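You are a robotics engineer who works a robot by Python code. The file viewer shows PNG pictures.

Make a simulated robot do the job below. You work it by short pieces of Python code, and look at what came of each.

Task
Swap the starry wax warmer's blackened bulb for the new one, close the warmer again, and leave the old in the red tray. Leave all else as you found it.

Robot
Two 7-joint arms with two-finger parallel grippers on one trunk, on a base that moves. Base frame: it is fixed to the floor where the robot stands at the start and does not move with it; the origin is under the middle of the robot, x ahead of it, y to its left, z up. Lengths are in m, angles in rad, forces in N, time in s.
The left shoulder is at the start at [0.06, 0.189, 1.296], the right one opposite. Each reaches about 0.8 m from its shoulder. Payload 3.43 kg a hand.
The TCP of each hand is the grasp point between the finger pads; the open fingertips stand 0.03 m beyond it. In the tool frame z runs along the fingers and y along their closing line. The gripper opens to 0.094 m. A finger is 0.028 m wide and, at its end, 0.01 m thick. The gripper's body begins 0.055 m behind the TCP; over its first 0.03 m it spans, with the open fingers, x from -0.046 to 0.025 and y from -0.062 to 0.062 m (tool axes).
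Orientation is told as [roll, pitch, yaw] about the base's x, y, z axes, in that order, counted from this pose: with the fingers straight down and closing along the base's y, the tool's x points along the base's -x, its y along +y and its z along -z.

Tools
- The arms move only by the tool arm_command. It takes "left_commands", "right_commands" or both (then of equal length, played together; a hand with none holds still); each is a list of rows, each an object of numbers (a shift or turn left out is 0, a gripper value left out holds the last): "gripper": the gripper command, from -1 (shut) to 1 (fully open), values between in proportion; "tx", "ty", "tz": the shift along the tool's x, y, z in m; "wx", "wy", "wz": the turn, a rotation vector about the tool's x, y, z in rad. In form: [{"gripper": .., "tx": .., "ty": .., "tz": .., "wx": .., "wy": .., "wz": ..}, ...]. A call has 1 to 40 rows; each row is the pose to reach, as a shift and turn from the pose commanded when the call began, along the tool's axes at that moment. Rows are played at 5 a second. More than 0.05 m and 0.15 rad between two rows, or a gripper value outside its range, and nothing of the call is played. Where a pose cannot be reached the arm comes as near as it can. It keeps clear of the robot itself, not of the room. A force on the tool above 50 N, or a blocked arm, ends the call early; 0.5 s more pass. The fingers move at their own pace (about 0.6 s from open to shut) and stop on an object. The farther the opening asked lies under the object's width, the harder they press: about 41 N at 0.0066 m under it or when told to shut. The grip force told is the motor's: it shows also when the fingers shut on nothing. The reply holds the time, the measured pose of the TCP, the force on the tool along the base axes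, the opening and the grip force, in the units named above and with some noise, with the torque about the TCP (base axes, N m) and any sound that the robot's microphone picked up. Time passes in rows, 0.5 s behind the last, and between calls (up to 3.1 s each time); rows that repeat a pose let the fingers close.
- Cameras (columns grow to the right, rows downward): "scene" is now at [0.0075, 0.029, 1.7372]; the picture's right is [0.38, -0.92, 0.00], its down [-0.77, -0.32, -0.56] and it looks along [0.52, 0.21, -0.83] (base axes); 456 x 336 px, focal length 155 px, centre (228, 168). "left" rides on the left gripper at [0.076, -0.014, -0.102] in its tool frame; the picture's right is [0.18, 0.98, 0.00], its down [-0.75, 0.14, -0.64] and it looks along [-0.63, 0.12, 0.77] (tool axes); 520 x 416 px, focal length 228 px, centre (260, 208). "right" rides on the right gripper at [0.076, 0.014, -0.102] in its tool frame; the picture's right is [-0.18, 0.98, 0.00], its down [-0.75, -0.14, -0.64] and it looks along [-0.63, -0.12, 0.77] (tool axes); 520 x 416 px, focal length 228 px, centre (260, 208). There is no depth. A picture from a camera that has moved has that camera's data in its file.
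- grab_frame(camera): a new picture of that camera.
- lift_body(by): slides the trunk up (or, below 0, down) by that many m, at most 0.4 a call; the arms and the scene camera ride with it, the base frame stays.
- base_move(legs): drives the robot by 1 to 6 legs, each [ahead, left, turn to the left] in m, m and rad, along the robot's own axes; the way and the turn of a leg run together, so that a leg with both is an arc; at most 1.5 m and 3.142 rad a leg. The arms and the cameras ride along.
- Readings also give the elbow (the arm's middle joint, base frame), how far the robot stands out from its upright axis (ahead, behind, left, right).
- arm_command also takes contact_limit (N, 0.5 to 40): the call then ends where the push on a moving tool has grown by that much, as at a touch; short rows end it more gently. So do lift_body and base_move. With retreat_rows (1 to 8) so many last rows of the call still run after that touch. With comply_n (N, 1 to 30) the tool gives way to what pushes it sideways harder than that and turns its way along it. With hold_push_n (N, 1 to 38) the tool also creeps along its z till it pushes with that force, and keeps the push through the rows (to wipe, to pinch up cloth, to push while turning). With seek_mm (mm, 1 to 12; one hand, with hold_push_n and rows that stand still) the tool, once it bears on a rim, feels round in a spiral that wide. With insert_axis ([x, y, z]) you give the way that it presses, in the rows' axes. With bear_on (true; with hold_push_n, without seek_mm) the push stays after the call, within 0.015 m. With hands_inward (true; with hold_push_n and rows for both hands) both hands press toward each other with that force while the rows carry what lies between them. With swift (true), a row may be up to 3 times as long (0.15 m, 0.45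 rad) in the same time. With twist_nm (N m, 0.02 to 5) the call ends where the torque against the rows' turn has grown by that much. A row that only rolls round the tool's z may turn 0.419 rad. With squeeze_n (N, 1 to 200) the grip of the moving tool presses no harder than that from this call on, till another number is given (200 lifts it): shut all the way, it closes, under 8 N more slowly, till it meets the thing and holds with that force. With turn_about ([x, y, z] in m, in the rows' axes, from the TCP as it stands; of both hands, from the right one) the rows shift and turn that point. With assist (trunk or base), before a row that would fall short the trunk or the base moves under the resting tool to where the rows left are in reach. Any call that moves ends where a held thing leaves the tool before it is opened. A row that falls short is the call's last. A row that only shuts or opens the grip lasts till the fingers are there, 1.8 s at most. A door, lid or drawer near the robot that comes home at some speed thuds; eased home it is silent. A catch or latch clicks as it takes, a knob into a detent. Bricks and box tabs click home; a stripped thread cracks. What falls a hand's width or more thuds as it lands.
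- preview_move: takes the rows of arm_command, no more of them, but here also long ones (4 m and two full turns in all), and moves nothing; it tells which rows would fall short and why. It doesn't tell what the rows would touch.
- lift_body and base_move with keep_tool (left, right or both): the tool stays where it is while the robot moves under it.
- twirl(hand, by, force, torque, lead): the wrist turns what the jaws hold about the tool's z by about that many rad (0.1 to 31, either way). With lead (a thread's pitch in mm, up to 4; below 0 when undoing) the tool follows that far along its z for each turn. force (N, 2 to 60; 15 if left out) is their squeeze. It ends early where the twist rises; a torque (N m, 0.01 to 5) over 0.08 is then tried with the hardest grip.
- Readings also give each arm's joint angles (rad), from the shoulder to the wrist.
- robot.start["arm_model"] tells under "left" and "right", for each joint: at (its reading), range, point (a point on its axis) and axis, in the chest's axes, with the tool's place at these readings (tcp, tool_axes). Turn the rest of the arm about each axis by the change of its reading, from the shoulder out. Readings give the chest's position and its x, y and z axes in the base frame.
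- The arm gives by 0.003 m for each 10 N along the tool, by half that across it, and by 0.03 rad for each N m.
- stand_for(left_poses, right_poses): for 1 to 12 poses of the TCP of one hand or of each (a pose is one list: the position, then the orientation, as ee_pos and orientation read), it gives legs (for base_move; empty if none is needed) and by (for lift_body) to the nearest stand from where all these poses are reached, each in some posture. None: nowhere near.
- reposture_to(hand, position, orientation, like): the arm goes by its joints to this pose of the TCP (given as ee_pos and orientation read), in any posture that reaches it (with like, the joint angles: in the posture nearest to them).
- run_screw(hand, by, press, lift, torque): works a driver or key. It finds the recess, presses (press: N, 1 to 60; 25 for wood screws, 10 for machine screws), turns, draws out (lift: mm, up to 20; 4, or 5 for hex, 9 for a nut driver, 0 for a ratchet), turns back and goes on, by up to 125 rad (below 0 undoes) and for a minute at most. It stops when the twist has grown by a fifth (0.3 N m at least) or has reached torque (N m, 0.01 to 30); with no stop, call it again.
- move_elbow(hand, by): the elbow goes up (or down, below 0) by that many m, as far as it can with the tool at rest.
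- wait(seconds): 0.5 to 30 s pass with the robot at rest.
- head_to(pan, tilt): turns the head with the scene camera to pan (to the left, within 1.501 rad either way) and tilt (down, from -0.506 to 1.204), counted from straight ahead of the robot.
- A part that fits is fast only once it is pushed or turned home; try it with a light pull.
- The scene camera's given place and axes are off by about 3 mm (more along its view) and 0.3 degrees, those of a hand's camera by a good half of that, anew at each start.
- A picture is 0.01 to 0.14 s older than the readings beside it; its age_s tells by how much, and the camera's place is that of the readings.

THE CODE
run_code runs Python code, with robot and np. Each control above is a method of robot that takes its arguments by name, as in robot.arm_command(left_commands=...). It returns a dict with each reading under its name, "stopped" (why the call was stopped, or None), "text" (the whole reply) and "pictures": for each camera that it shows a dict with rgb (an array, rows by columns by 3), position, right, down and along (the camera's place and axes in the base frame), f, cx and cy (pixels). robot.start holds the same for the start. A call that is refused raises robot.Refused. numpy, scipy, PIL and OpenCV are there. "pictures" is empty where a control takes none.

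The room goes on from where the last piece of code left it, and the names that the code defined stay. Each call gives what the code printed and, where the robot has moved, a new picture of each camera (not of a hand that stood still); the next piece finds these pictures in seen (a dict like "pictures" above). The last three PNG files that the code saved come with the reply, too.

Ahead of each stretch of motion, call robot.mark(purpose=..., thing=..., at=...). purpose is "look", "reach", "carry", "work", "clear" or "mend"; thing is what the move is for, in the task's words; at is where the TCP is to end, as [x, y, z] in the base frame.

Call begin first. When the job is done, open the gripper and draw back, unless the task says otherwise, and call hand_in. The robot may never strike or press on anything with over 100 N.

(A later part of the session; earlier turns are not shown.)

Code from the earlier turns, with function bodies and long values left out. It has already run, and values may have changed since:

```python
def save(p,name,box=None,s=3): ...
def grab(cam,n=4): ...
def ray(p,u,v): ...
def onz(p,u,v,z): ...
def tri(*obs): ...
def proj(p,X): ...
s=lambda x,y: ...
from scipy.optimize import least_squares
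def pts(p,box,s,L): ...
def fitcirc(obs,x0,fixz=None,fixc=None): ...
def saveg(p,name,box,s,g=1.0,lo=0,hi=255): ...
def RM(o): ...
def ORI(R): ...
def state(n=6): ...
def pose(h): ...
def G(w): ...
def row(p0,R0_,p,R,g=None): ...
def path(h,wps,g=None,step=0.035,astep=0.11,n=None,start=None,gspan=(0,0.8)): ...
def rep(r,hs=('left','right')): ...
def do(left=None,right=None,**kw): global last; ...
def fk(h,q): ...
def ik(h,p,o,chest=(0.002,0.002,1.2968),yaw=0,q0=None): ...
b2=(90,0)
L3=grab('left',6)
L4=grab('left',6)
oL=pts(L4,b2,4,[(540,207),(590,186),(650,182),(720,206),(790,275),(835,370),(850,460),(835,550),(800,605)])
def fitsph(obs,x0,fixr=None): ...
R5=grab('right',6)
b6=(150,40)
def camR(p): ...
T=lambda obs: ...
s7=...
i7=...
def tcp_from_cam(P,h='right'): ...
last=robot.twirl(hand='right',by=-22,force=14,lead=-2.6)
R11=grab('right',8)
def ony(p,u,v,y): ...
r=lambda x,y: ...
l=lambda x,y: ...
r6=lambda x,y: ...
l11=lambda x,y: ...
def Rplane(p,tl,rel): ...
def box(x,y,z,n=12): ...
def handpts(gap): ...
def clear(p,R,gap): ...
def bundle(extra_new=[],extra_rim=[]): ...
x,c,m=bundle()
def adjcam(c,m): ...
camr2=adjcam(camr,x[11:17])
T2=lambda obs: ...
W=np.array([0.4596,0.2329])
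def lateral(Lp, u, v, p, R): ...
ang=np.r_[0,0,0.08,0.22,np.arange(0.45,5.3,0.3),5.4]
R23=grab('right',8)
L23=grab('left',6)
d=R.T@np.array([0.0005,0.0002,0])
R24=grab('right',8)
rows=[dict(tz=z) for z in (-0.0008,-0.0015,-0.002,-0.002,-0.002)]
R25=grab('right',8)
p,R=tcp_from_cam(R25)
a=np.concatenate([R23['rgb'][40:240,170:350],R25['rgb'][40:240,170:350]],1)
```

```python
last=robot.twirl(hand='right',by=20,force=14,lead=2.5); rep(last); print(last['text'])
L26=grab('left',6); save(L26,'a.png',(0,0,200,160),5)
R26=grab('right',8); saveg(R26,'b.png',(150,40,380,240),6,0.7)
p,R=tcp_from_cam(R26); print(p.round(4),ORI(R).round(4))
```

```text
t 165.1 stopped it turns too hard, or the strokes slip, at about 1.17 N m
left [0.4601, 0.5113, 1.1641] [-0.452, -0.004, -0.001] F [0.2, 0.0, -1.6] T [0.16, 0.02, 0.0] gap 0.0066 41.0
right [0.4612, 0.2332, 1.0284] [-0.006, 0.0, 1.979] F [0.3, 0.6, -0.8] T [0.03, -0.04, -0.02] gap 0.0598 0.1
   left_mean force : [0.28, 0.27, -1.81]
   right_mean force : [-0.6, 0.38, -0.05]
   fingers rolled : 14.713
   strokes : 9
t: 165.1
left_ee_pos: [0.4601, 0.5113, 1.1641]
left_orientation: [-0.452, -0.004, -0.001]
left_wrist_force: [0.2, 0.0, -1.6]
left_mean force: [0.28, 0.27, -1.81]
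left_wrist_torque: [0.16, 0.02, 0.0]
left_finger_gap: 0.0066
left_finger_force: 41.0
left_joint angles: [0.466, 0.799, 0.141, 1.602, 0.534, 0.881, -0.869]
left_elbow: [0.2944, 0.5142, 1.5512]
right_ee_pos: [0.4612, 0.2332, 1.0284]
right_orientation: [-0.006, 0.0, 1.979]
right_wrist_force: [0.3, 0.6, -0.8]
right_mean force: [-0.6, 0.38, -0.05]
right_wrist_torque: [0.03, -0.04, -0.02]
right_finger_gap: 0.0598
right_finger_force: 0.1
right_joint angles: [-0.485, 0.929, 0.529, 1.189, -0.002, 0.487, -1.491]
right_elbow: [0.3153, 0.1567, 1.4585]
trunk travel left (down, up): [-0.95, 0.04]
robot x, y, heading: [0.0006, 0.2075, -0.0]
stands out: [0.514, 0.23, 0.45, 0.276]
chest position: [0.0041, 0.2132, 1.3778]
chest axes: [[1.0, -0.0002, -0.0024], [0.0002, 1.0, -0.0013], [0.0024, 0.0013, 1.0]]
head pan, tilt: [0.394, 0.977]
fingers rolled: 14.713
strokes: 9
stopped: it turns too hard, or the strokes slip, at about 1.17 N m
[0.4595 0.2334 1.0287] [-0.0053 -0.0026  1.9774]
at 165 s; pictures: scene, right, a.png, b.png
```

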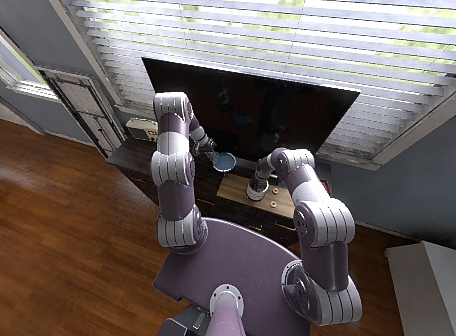

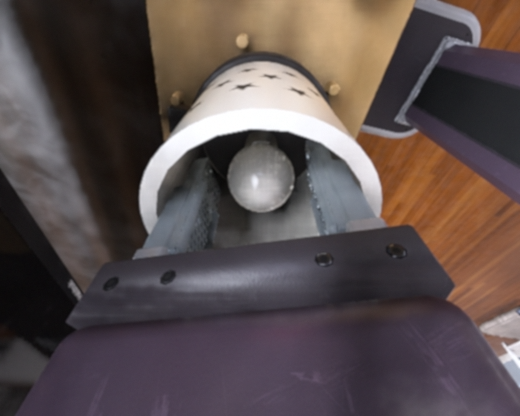

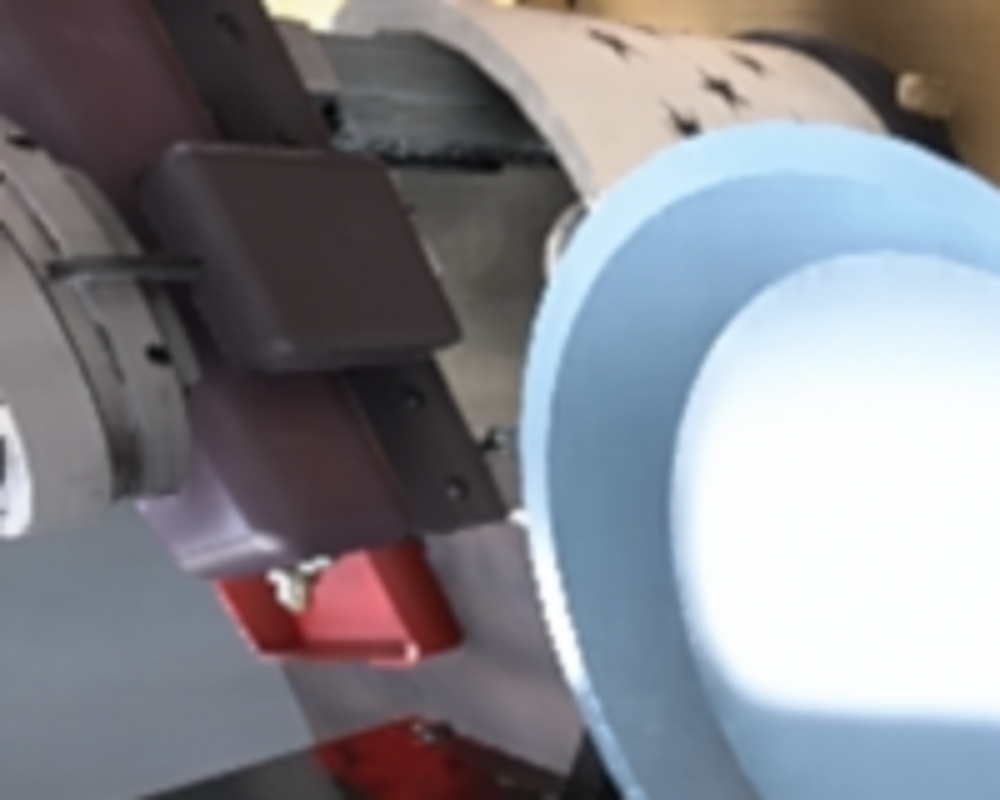

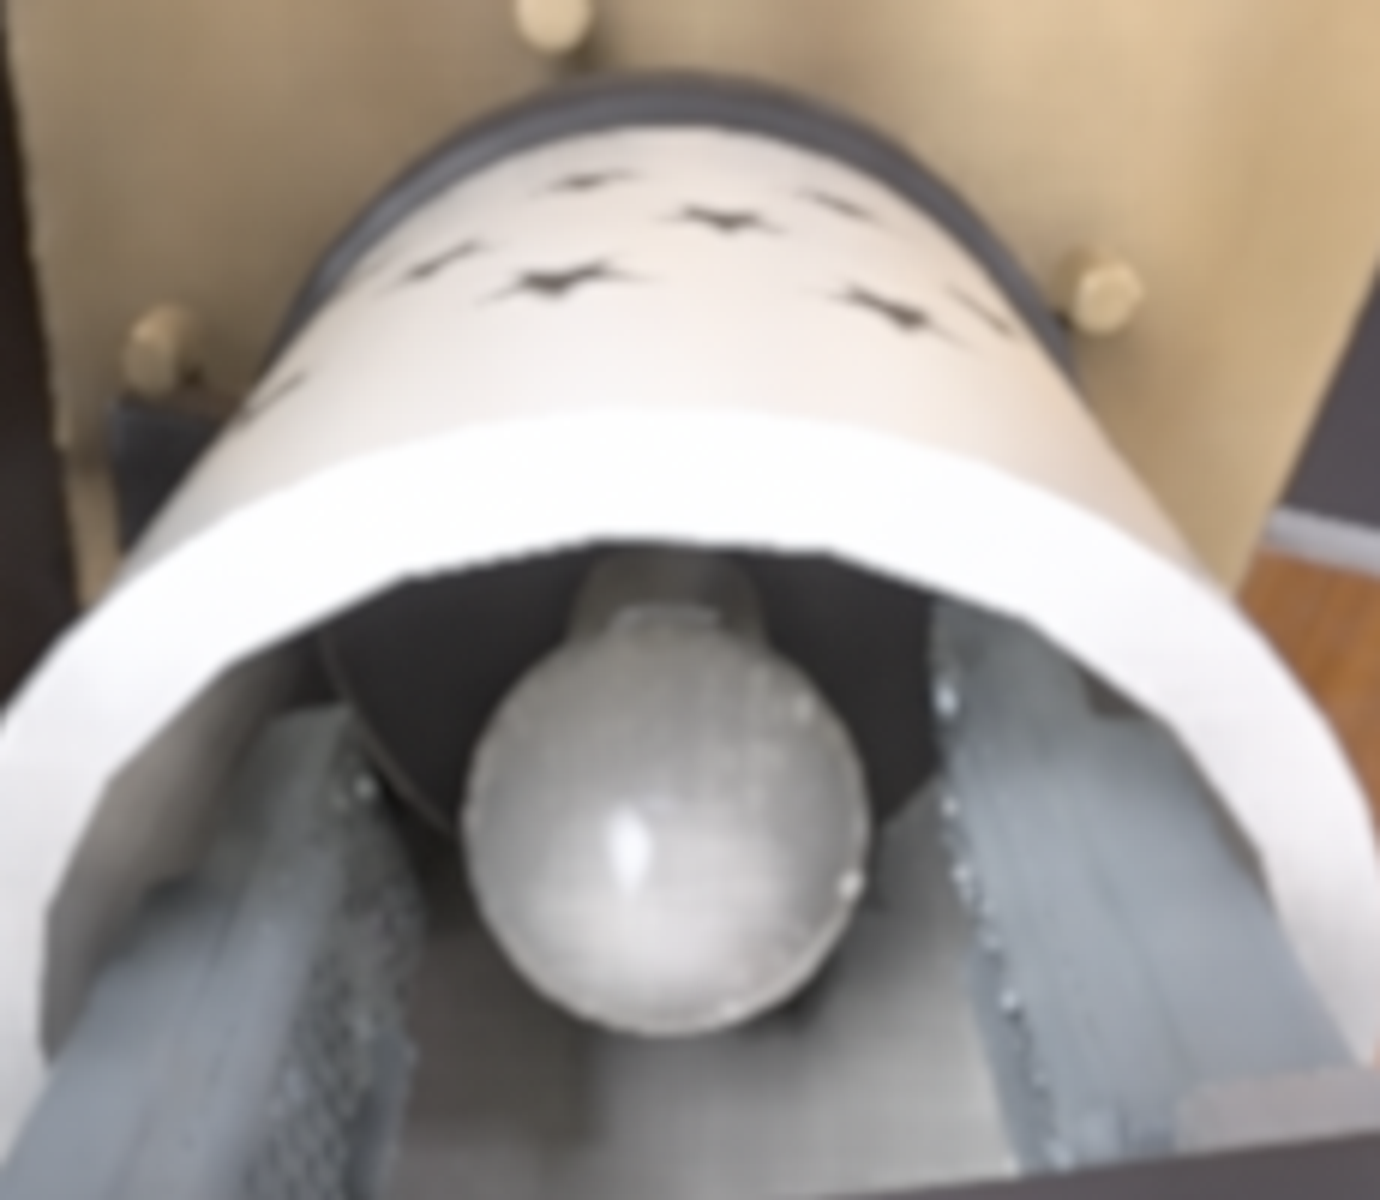

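```python
s26=pts(R26,b6,6,[(461,830),(478,750),(520,690),(820,700),(858,760),(872,835),(850,930),(795,998),(730,1030),(665,1039),(585,1020),(520,970),(478,905)])
i26=pts(R26,b6,6,[(40,1040),(48,915),(108,780),(228,663),(403,577),(600,539),(828,551),(1025,618),(1168,722),(1260,850)])
for nm,s_,i_ in (('old',s7,i7),('new',s26,i26)):
    f_=least_squares(lambda y:[np.linalg.norm(onz(camr2,u,v,y[2])[:2]-y[:2])-.0484 for _,u,v in i_],[0,0,-.024]).x
    b_=least_squares(lambda y:[np.linalg.norm(np.cross(np.r_[f_[:2],y[0]]-ray(camr2,u,v)[0],ray(camr2,u,v)[1]))-y[1] for _,u,v in s_],[.02,.02]).x
    print(nm,'rim',f_.round(4),'globe under rim',round(b_[0]-f_[2],4),b_.round(4),fitsph(T2(s_),[0,0,.02,.02],fixr=.0207))
p0,R0_=pose('right')
park=[0.43,0.115,1.235]
rows=[dict(gripper=G(0.052))]+path('right',[([0.4605,0.2332,1.06],None),([0.4605,0.2332,1.105],None),([0.45,0.19,1.19],[0,0,1.85]),(park,[0,0,1.7])],step=0.03)
for r_ in rows[1:]: r_['gripper']=G(0.052+0.042*np.clip((-r_['tz']-0.1)/0.09,0,1))
pv=robot.preview_move(right_commands=rows)['text'];print(len(rows),pv)
```

```text
old rim [-0.004   0.0012 -0.0232] globe under rim 0.0435 [0.0203 0.021 ] (array([-0.0029,  0.0011,  0.0186,  0.02  ]), 0.0001)
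new rim [-0.0026 -0.0002 -0.0229] globe under rim 0.0434 [0.0204 0.0212] (array([-0.0009,  0.0006,  0.0177,  0.02  ]), 0.0002)
12 every row is in reach
at 165 s; pictures: scene
```

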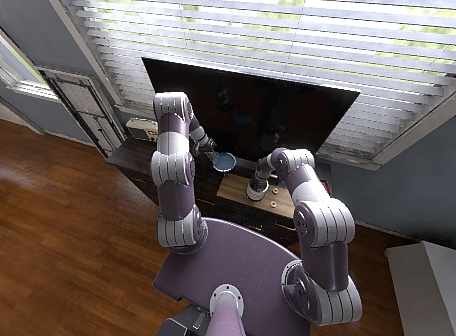

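```python
robot.mark(purpose='clear',thing='the new bulb',at=park)
do(right=rows)
R27=grab('right',8); save(R27,'a.png',(170,90,350,240),7)
if last['stopped'] is None:
    DG=np.array([0.4605,0.2992,1.083])
    rows=path('left',[([0.4605,0.37,1.148],[-0.452,-0.003,0]),(DG+[0,0,0.03],[-0.452,-0.003,0])],step=0.026)
    pv=robot.preview_move(left_commands=rows)['text'];print(len(rows),pv)
    save(R5,'b.png',(390,90,520,215),8)
    save(R11,'c.png',(0,190,100,320),8)
```

```text
t 168.3 stopped None
right [0.4284, 0.1154, 1.235] [-0.004, 0.002, 1.698] F [1.1, 0.4, -1.2] T [0.01, 0.0, -0.02] gap 0.0938 0.1
   right joints allow a turn about the tool's z of : [4.363, -1.571]
11 every row is in reach
at 168 s; pictures: scene, right, a.png, b.png, c.png
```

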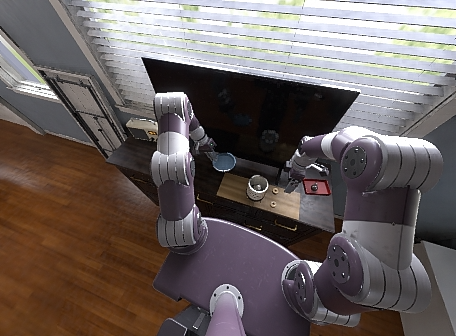

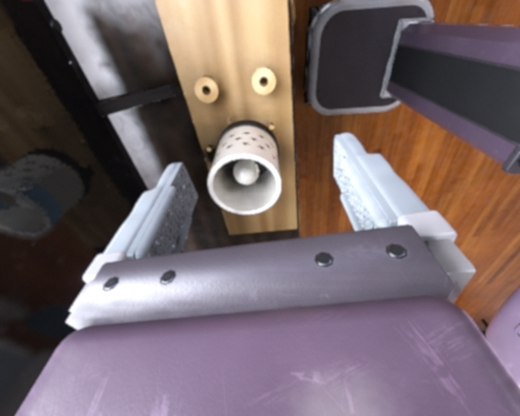

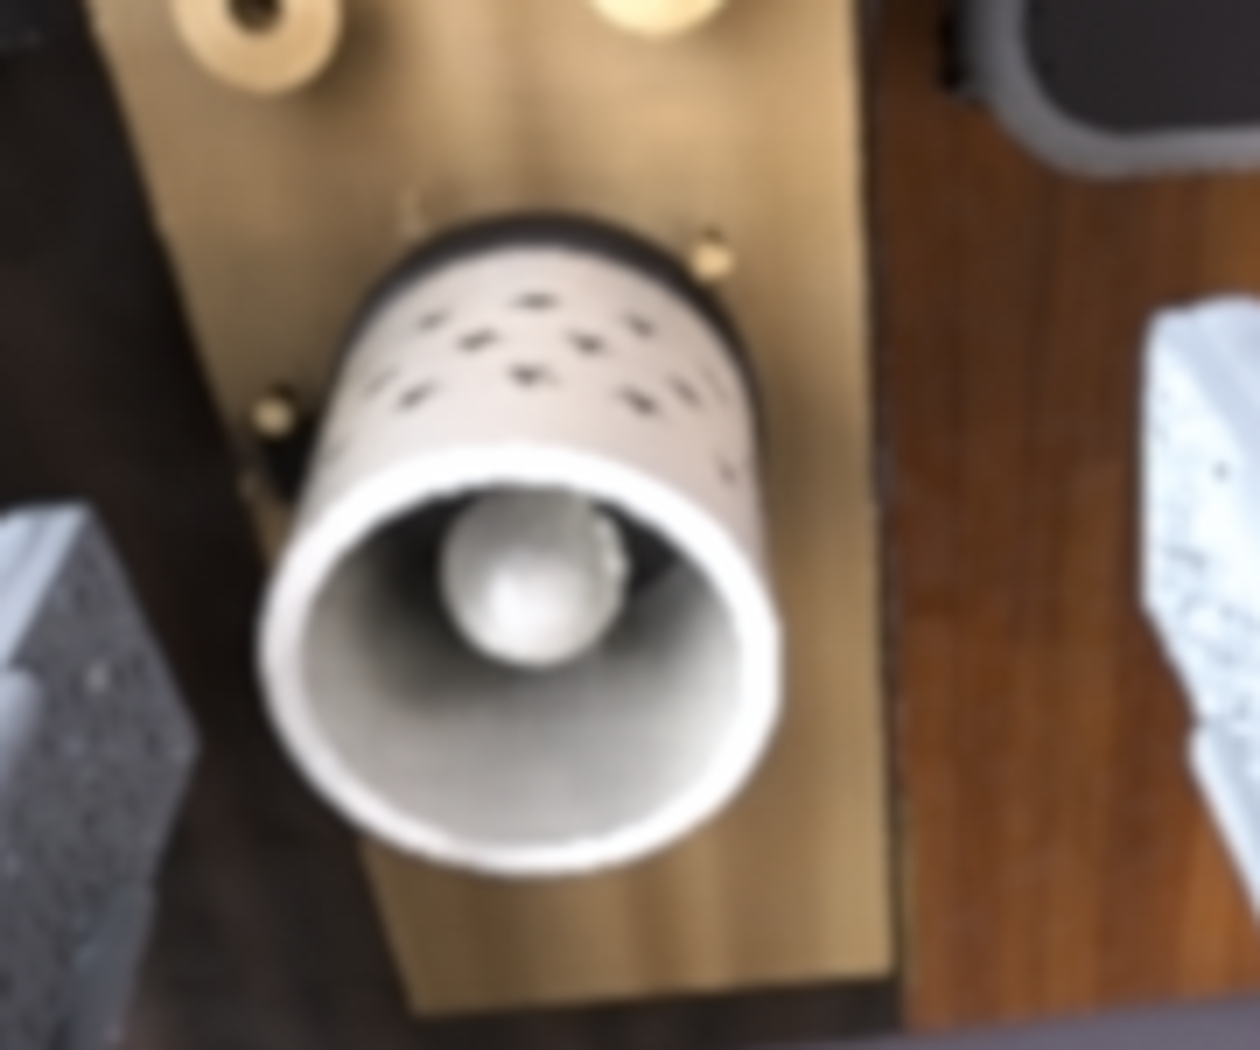

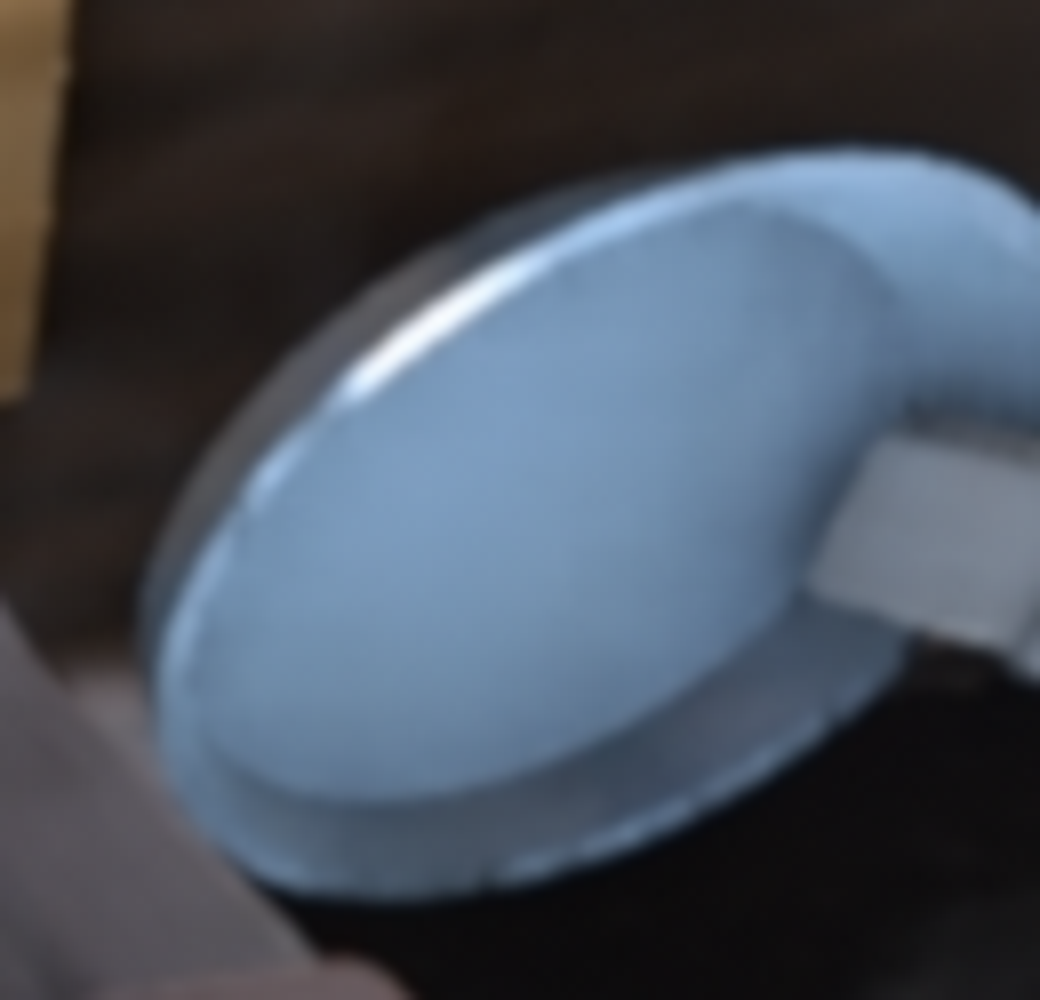

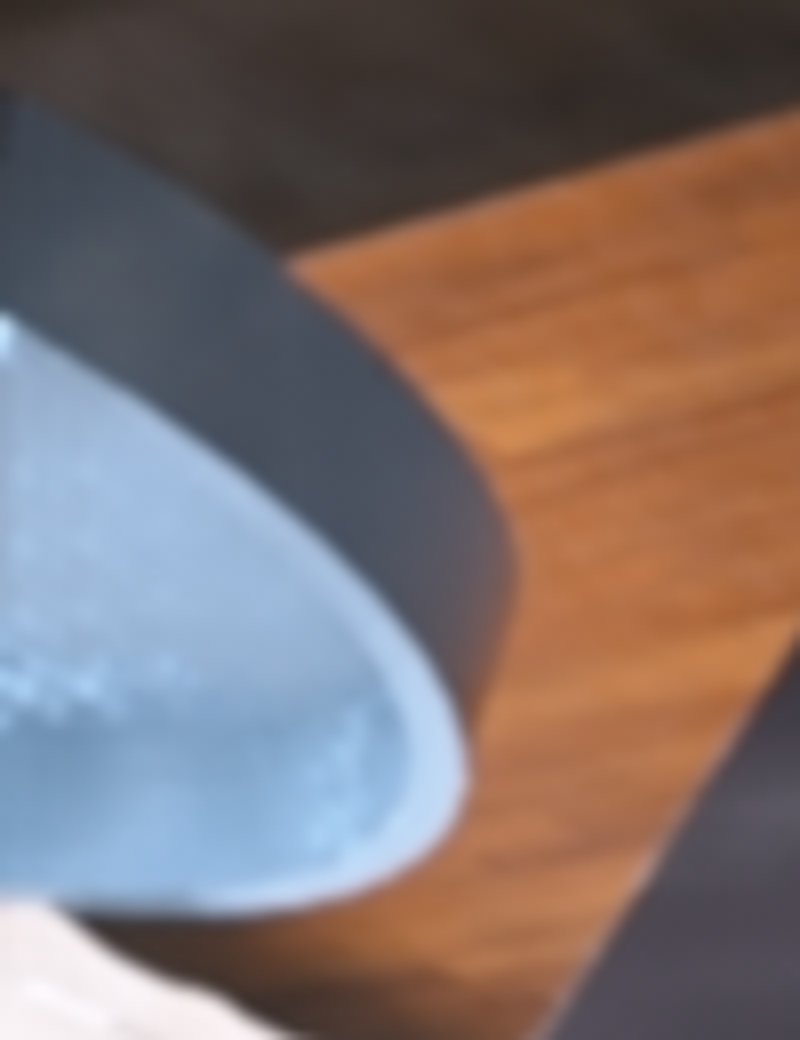

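```python
i27=pts(R27,(170,90),7,[(300,650),(330,565),(400,508),(520,481),(620,502),(700,560),(741,660),(715,760),(640,825),(530,848),(420,825),(335,755)])
A=lambda obs:[(adjcam(p,x[11:17]),u,v) for p,u,v in obs]
print(fitcirc(A(i27),[.46,.23,1.05,.047],fixz=1.0524))
robot.mark(purpose='carry',thing="the wax warmer's dish",at=DG.tolist())
do(left=rows); print(last['left_joint angles'])
R28=grab('right',8); save(R28,'a.png',(170,90,350,250),7)
L28=grab('left',8); save(L28,'b.png',(90,0,400,280),4)
for P in (L3,L4,L28):
    p,R=tcp_from_cam(P,'left'); print(p.round(4),ORI(R).round(4))
```

```text
(array([0.4596, 0.2356, 1.0508, 0.0478]), 0.00026)
t 171.5 stopped None
left [0.4627, 0.2982, 1.1122] [-0.452, -0.004, -0.001] F [0.4, -0.4, -2.2] T [0.14, 0.03, 0.01] gap 0.0066 41.2
   left joints allow a turn about the tool's z of : [2.269, -3.84]
[-0.028, 0.771, 0.304, 1.693, 0.949, 0.565, -0.836]
[0.4625 0.2991 1.0843] [-0.4444 -0.004   0.0029]
[0.4611 0.2999 1.163 ] [-0.4523 -0.0035  0.0021]
[0.4619 0.2992 1.1106] [-0.4518 -0.0052  0.0018]
at 172 s; pictures: scene, left, a.png, b.png
```

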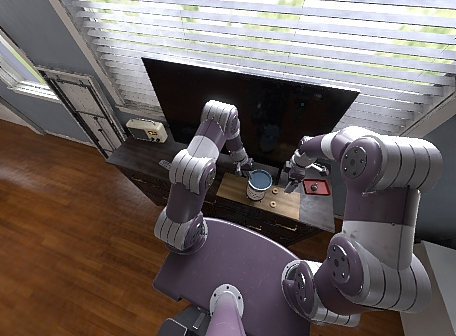

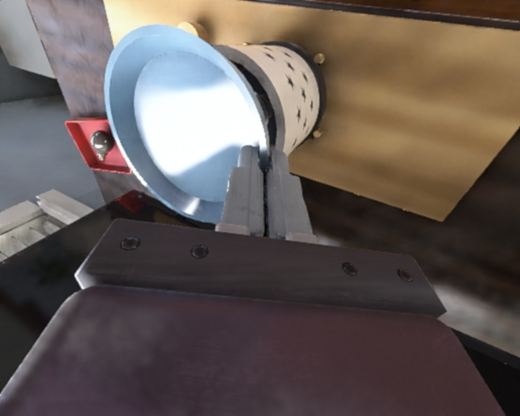

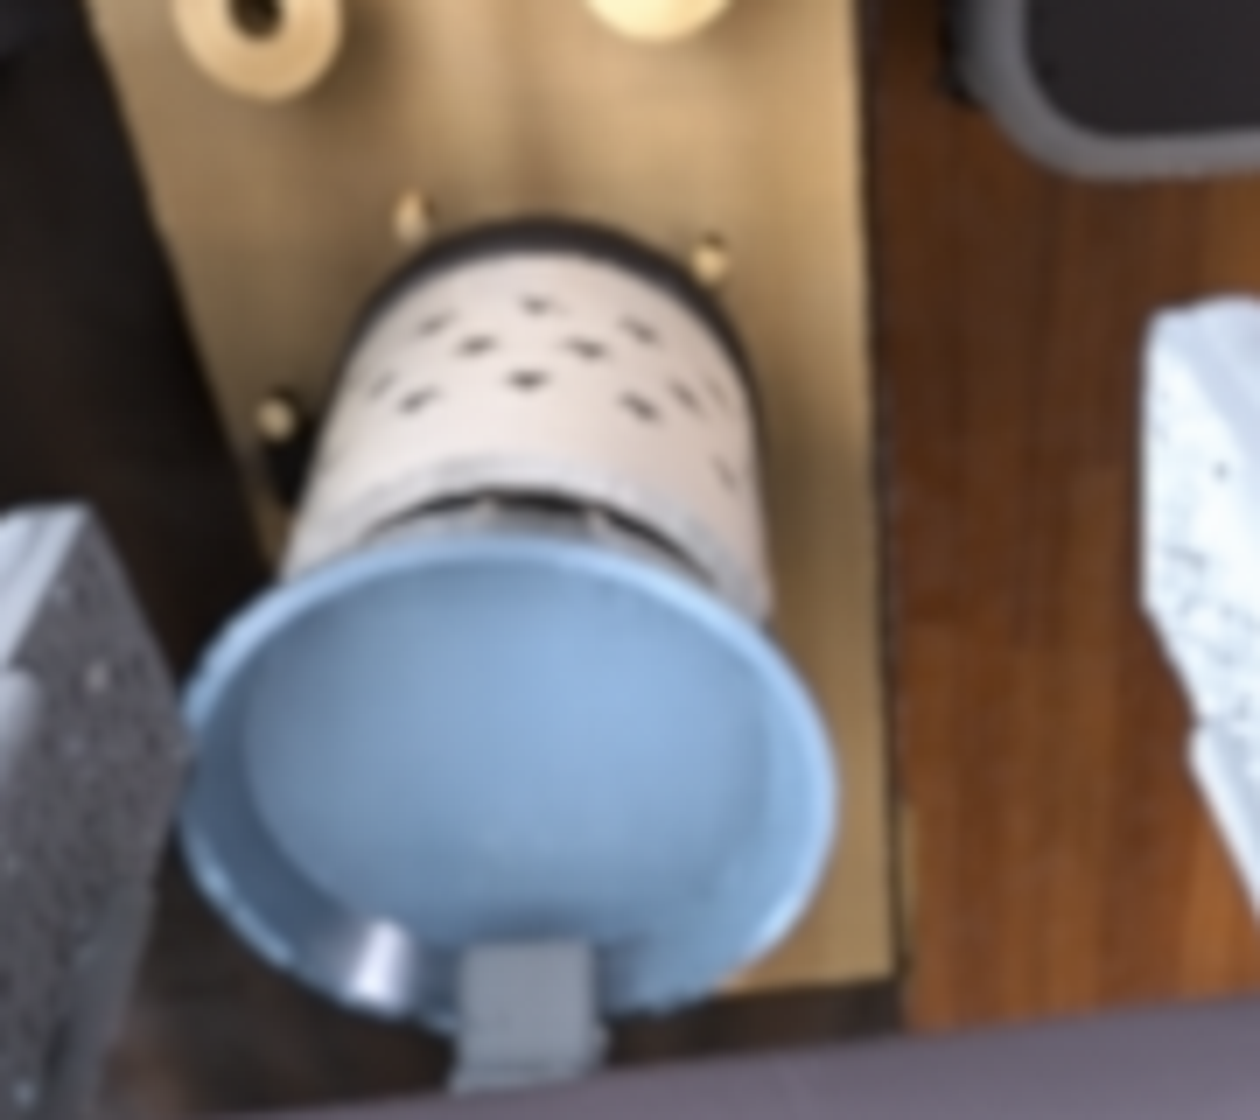

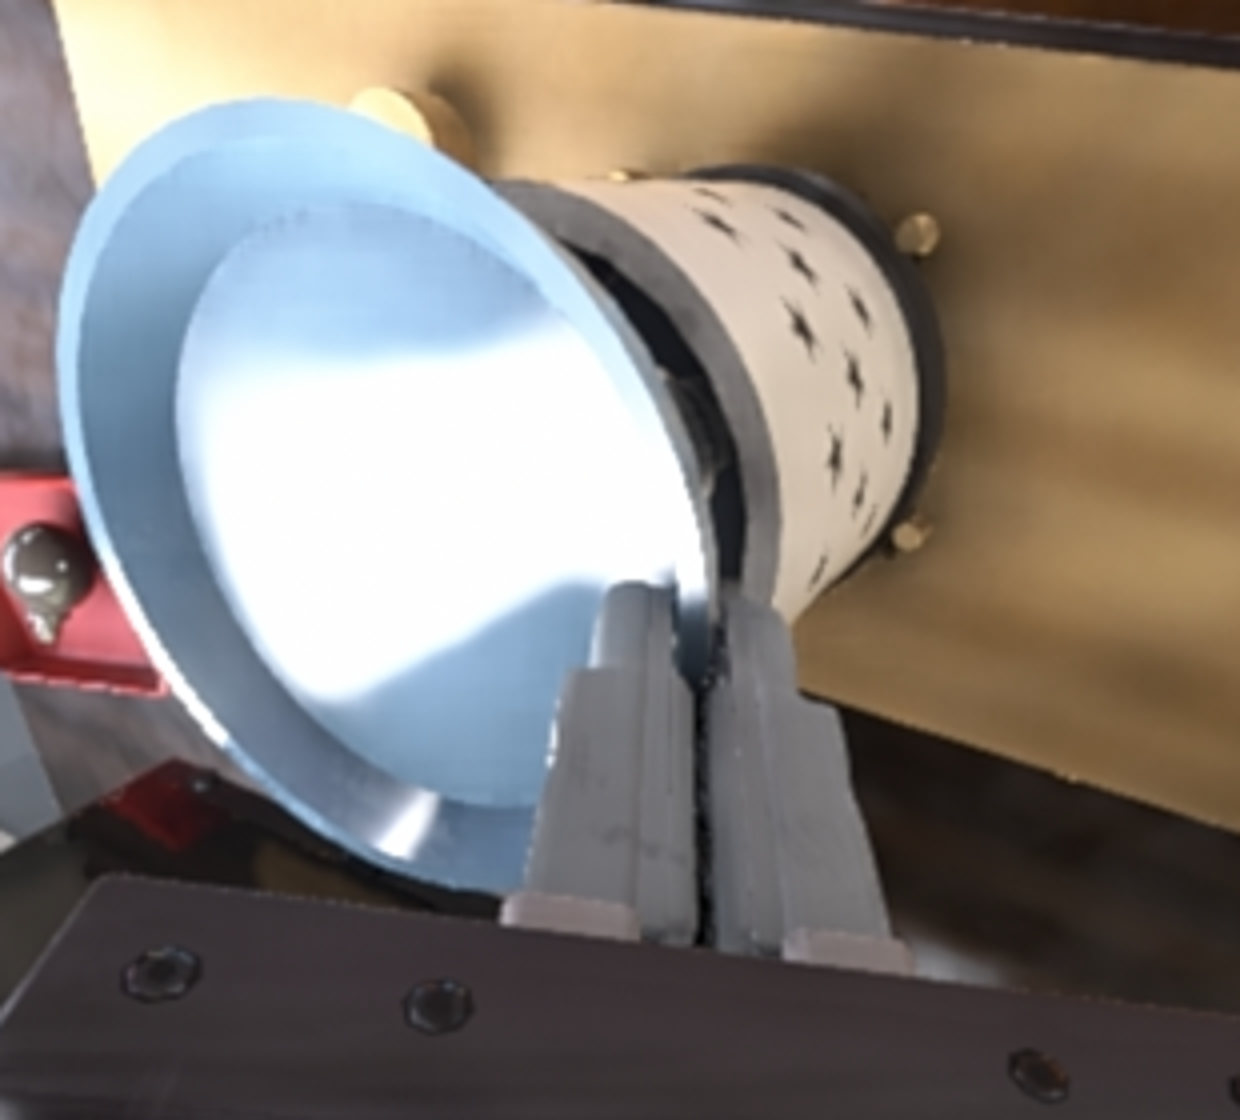

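```python
AL=lambda obs:[(adjcam(p,x[17:23]),u,v) for p,u,v in obs]
def fit3(obs,x0):
    def res(y):
        n=np.array([y[4],y[5],1.]);n/=np.linalg.norm(n);o=[]
        for p,u,v in obs:
            a,d=ray(p,u,v); X=a+d*((y[:3]-a)@n)/(d@n); o.append(np.linalg.norm(X-y[:3])-y[3])
        return o
    o=least_squares(res,list(x0)+[0,0]); return o.x.round(4),round(float(np.std(o.fun)),5)
dR=pts(R28,(170,90),7,[(185,700),(235,620),(320,568),(420,540),(520,536),(620,552),(720,595),(800,680),(838,790),(815,890),(750,965),(670,1010),(400,1020),(290,975),(210,895),(180,820)])
dL=pts(L28,b2,4,[(55,360),(70,240),(125,158),(200,108),(275,96),(360,113),(450,162),(520,215),(600,320),(660,430),(700,540),(490,895),(400,868),(310,820),(215,738),(130,630),(75,490)])
sRo=pts(R28,(170,90),7,[(330,520),(400,472),(520,450),(640,475),(720,530)])
sLo=pts(L28,b2,4,[(520,181),(570,191),(640,232),(705,305),(755,400),(780,510),(775,590)])
print('dish',fit3(A(dR)+AL(dL),[.46,.233,1.1,.063]),fitcirc(A(dR)+AL(dL),[.46,.233,1.1,.063]))
print('sleeve',fitcirc(A(sRo)+AL(sLo),[.46,.233,1.05,.055]),fitcirc(A(sRo)+AL(sLo),[.46,.233,1.05,.055],fixz=1.0524))
d3=pts(L3,b2,4,[(70,360),(85,240),(135,160),(205,112),(280,99),(360,115),(450,160),(520,217),(600,325),(660,435),(700,545),(490,886),(400,868),(320,828),(230,745),(140,628),(88,490)])
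print('L only then',fit3(AL(d3),[.46,.233,1.07,.063])[0][4:],fitcirc(AL(d3),[.46,.233,1.07,.063],fixz=1.069))
print('L only now',fitcirc(AL(dL),[.46,.233,1.07,.063],fixz=1.069+.0263+.001),fitcirc(AL(sLo),[.46,.233,1.05,.055],fixz=1.0524),fitcirc(AL(oL),[.46,.233,1.05,.055],fixz=1.0524))
# the sleeve's foot then and now, in the left camera
f3=pts(L3,b2,4,[(720,186),(780,222),(830,280),(866,360),(878,440),(868,515),(835,572)])
f28=pts(L28,b2,4,[(775,184),(830,215),(878,270),(910,345),(919,420),(905,490),(878,540)])
def fixed(obs,z,r_): return least_squares(lambda y:[np.linalg.norm(onz(p,u,v,z)[:2]-y)-r_ for p,u,v in obs],[.46,.233]).x.round(4)
print(fixed(AL(f3),.945,.0552),fixed(AL(f28),.945,.0552),fixed(AL(oL),1.0524,.0552),fixed(AL(sLo),1.0524,.0552))
```

```text
dish (array([0.4593, 0.2339, 1.1005, 0.0631, 0.0116, 0.0208]), 0.00085) (array([0.4587, 0.2333, 1.1011, 0.0627]), 0.00105)
sleeve (array([0.4582, 0.235 , 1.0517, 0.0541]), 0.00037) (array([0.4583, 0.235 , 1.05  , 0.0543]), 0.00038)
L only then [-0.0033 -0.0135] (array([ 0.462 ,  0.2301, -0.1194,  0.0642]), 0.00066)
L only now (array([0.4615, 0.2287, 1.07  , 0.0653]), 0.00129) (array([0.4598, 0.2343, 1.05  , 0.0556]), 0.00021) (array([0.4597, 0.2322, 1.0509, 0.0555]), 0.00037)
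[0.4621 0.2319] [0.46   0.2344] [0.4593 0.2324] [0.4594 0.2346]
at 172 s; pictures: none, as the robot has not moved
```

```python
p0=np.array([0.4622,0.2987,1.1114]); R0_=RM([-0.452,-0.004,0]); R1_=RM([-0.438,-0.006,0])
rows=[row(p0,R0_,[0.4618,0.2995,1.1065],RM([-0.445,-0.005,0]))]+[row(p0,R0_,[0.4615,0.3002,z],R1_) for z in np.r_[1.1015,1.0965,1.092,1.089,np.arange(1.087,1.0775,-0.0015)]]
do(left=rows,contact_limit=3.5)
R29=grab('right',8); save(R29,'a.png',(170,90,350,250),7)
L29=grab('left',8); save(L29,'b.png',(90,0,400,280),4)
p,R=tcp_from_cam(L29,'left'); print(p.round(4),ORI(R).round(4))
```

```text
t 174.2 stopped stopped in row 11 (left hand): the force on the tool changed by as much as was asked; the commanded pose now lies on the row's line, as far along as the tool got
left [0.46, 0.2995, 1.0837] [-0.438, -0.005, -0.001] F [0.3, -0.8, 0.1] T [0.09, 0.04, 0.01] gap 0.0066 41.1
   left joints allow a turn about the tool's z of : [2.269, -3.84]
   stopped in row 11 (left hand) : the force on the tool changed by as much as was asked; the commanded pose now lies on the row's line, as far along as the tool got
[0.4606 0.2991 1.0827] [-4.367e-01 -5.100e-03 -1.000e-04]
at 174 s; pictures: scene, left, a.png, b.png
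```

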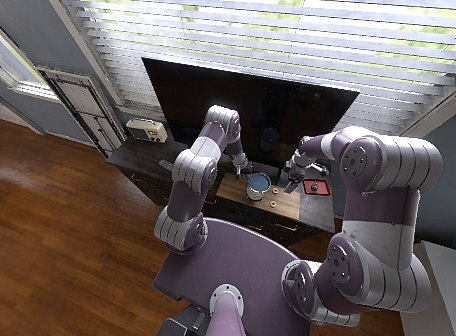

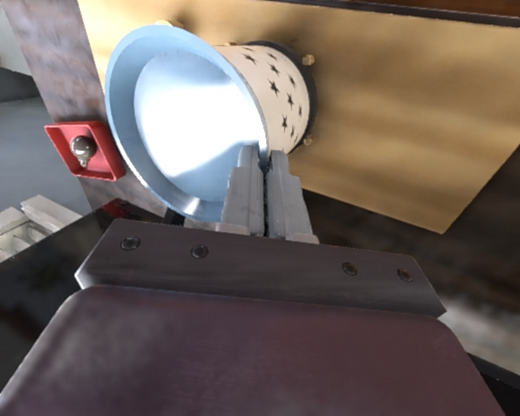

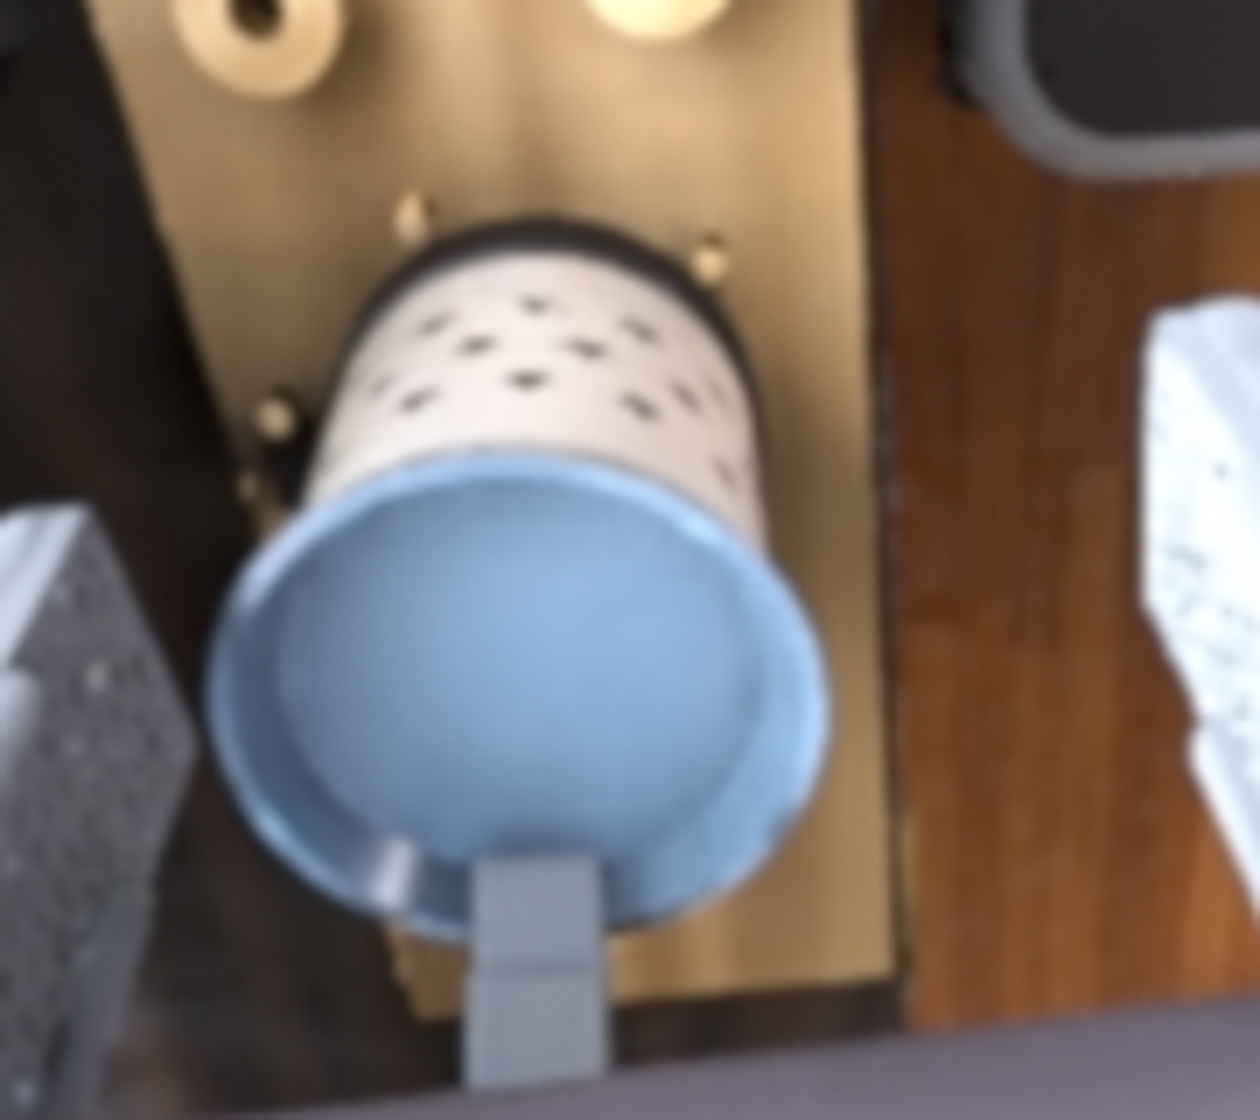

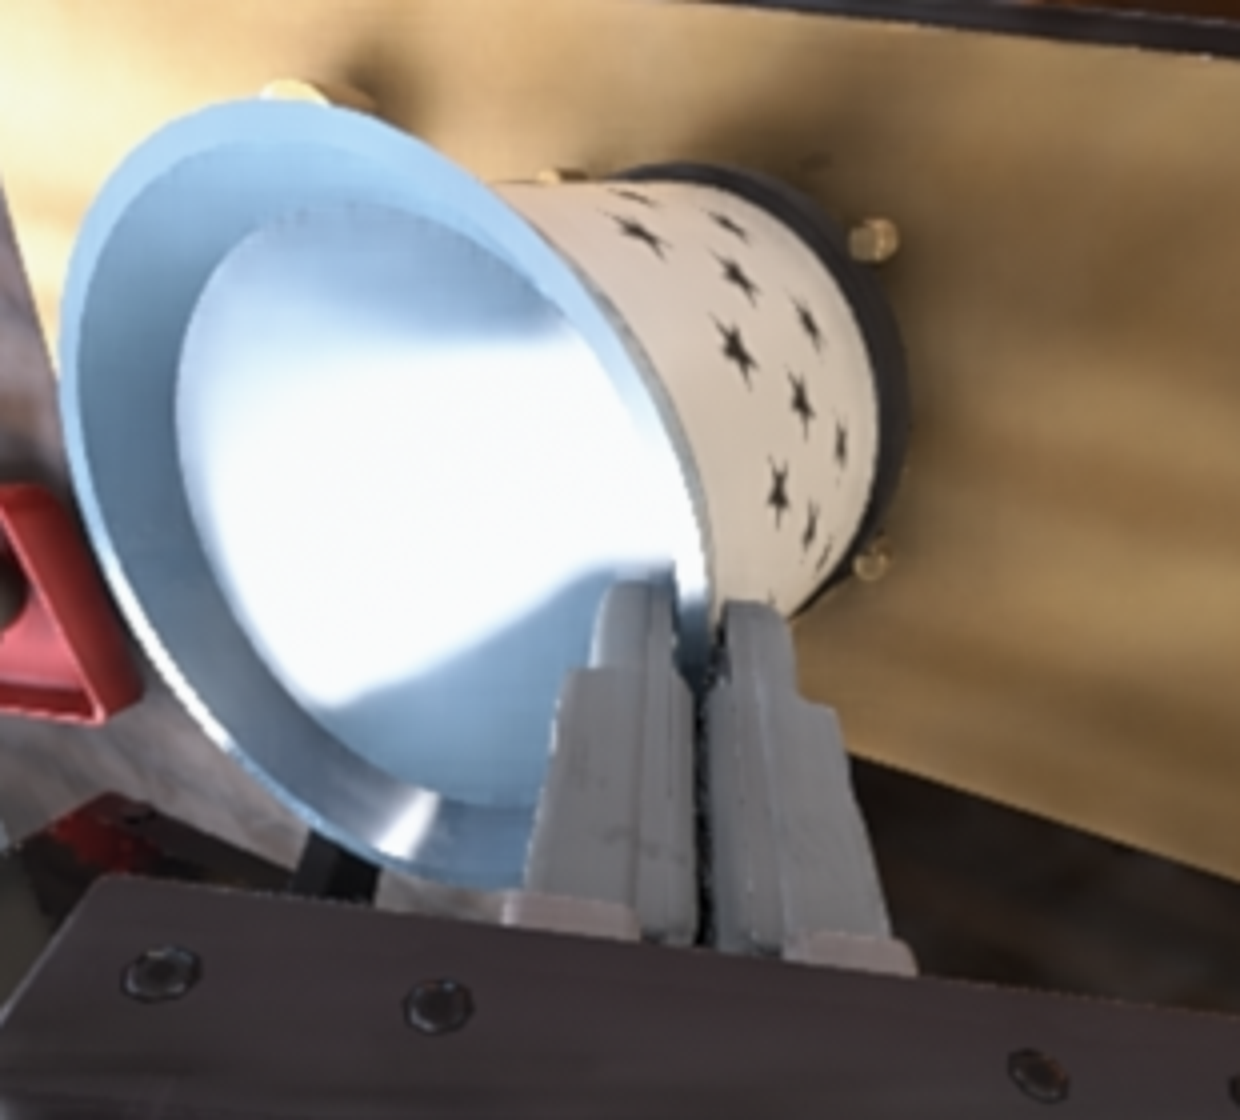

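```python
p0,R0_=pose('left'); end=np.array([0.43,0.37,1.19])
rows=[dict(gripper=G(0.016)),dict(gripper=G(0.024))]+path('left',[(p0-R0_[:,2]*0.025,None),(p0-R0_[:,2]*0.05,None),(end,[-0.35,0,0])],step=0.022)
print(robot.preview_move(left_commands=rows)['text'])
robot.mark(purpose='clear',thing="the wax warmer's dish",at=end.tolist())
do(left=rows)
R30=grab('right',8); save(R30,'a.png',(170,90,350,250),7)
L30=grab('left',8); save(L30,'b.png',(40,0,340,230),4)
S30=grab('scene',8); saveg(S30,'c.png',(200,140,350,240),8,.8)
```

```text
every row is in reach
t 177.3 stopped None
left [0.4296, 0.3709, 1.1894] [-0.354, -0.001, 0.007] F [-0.3, 0.6, -0.1] T [0.02, -0.03, 0.0] gap 0.0236 0.2
   left joints allow a turn about the tool's z of : [2.443, -3.665]
at 177 s; pictures: scene, left, a.png, b.png, c.png
```

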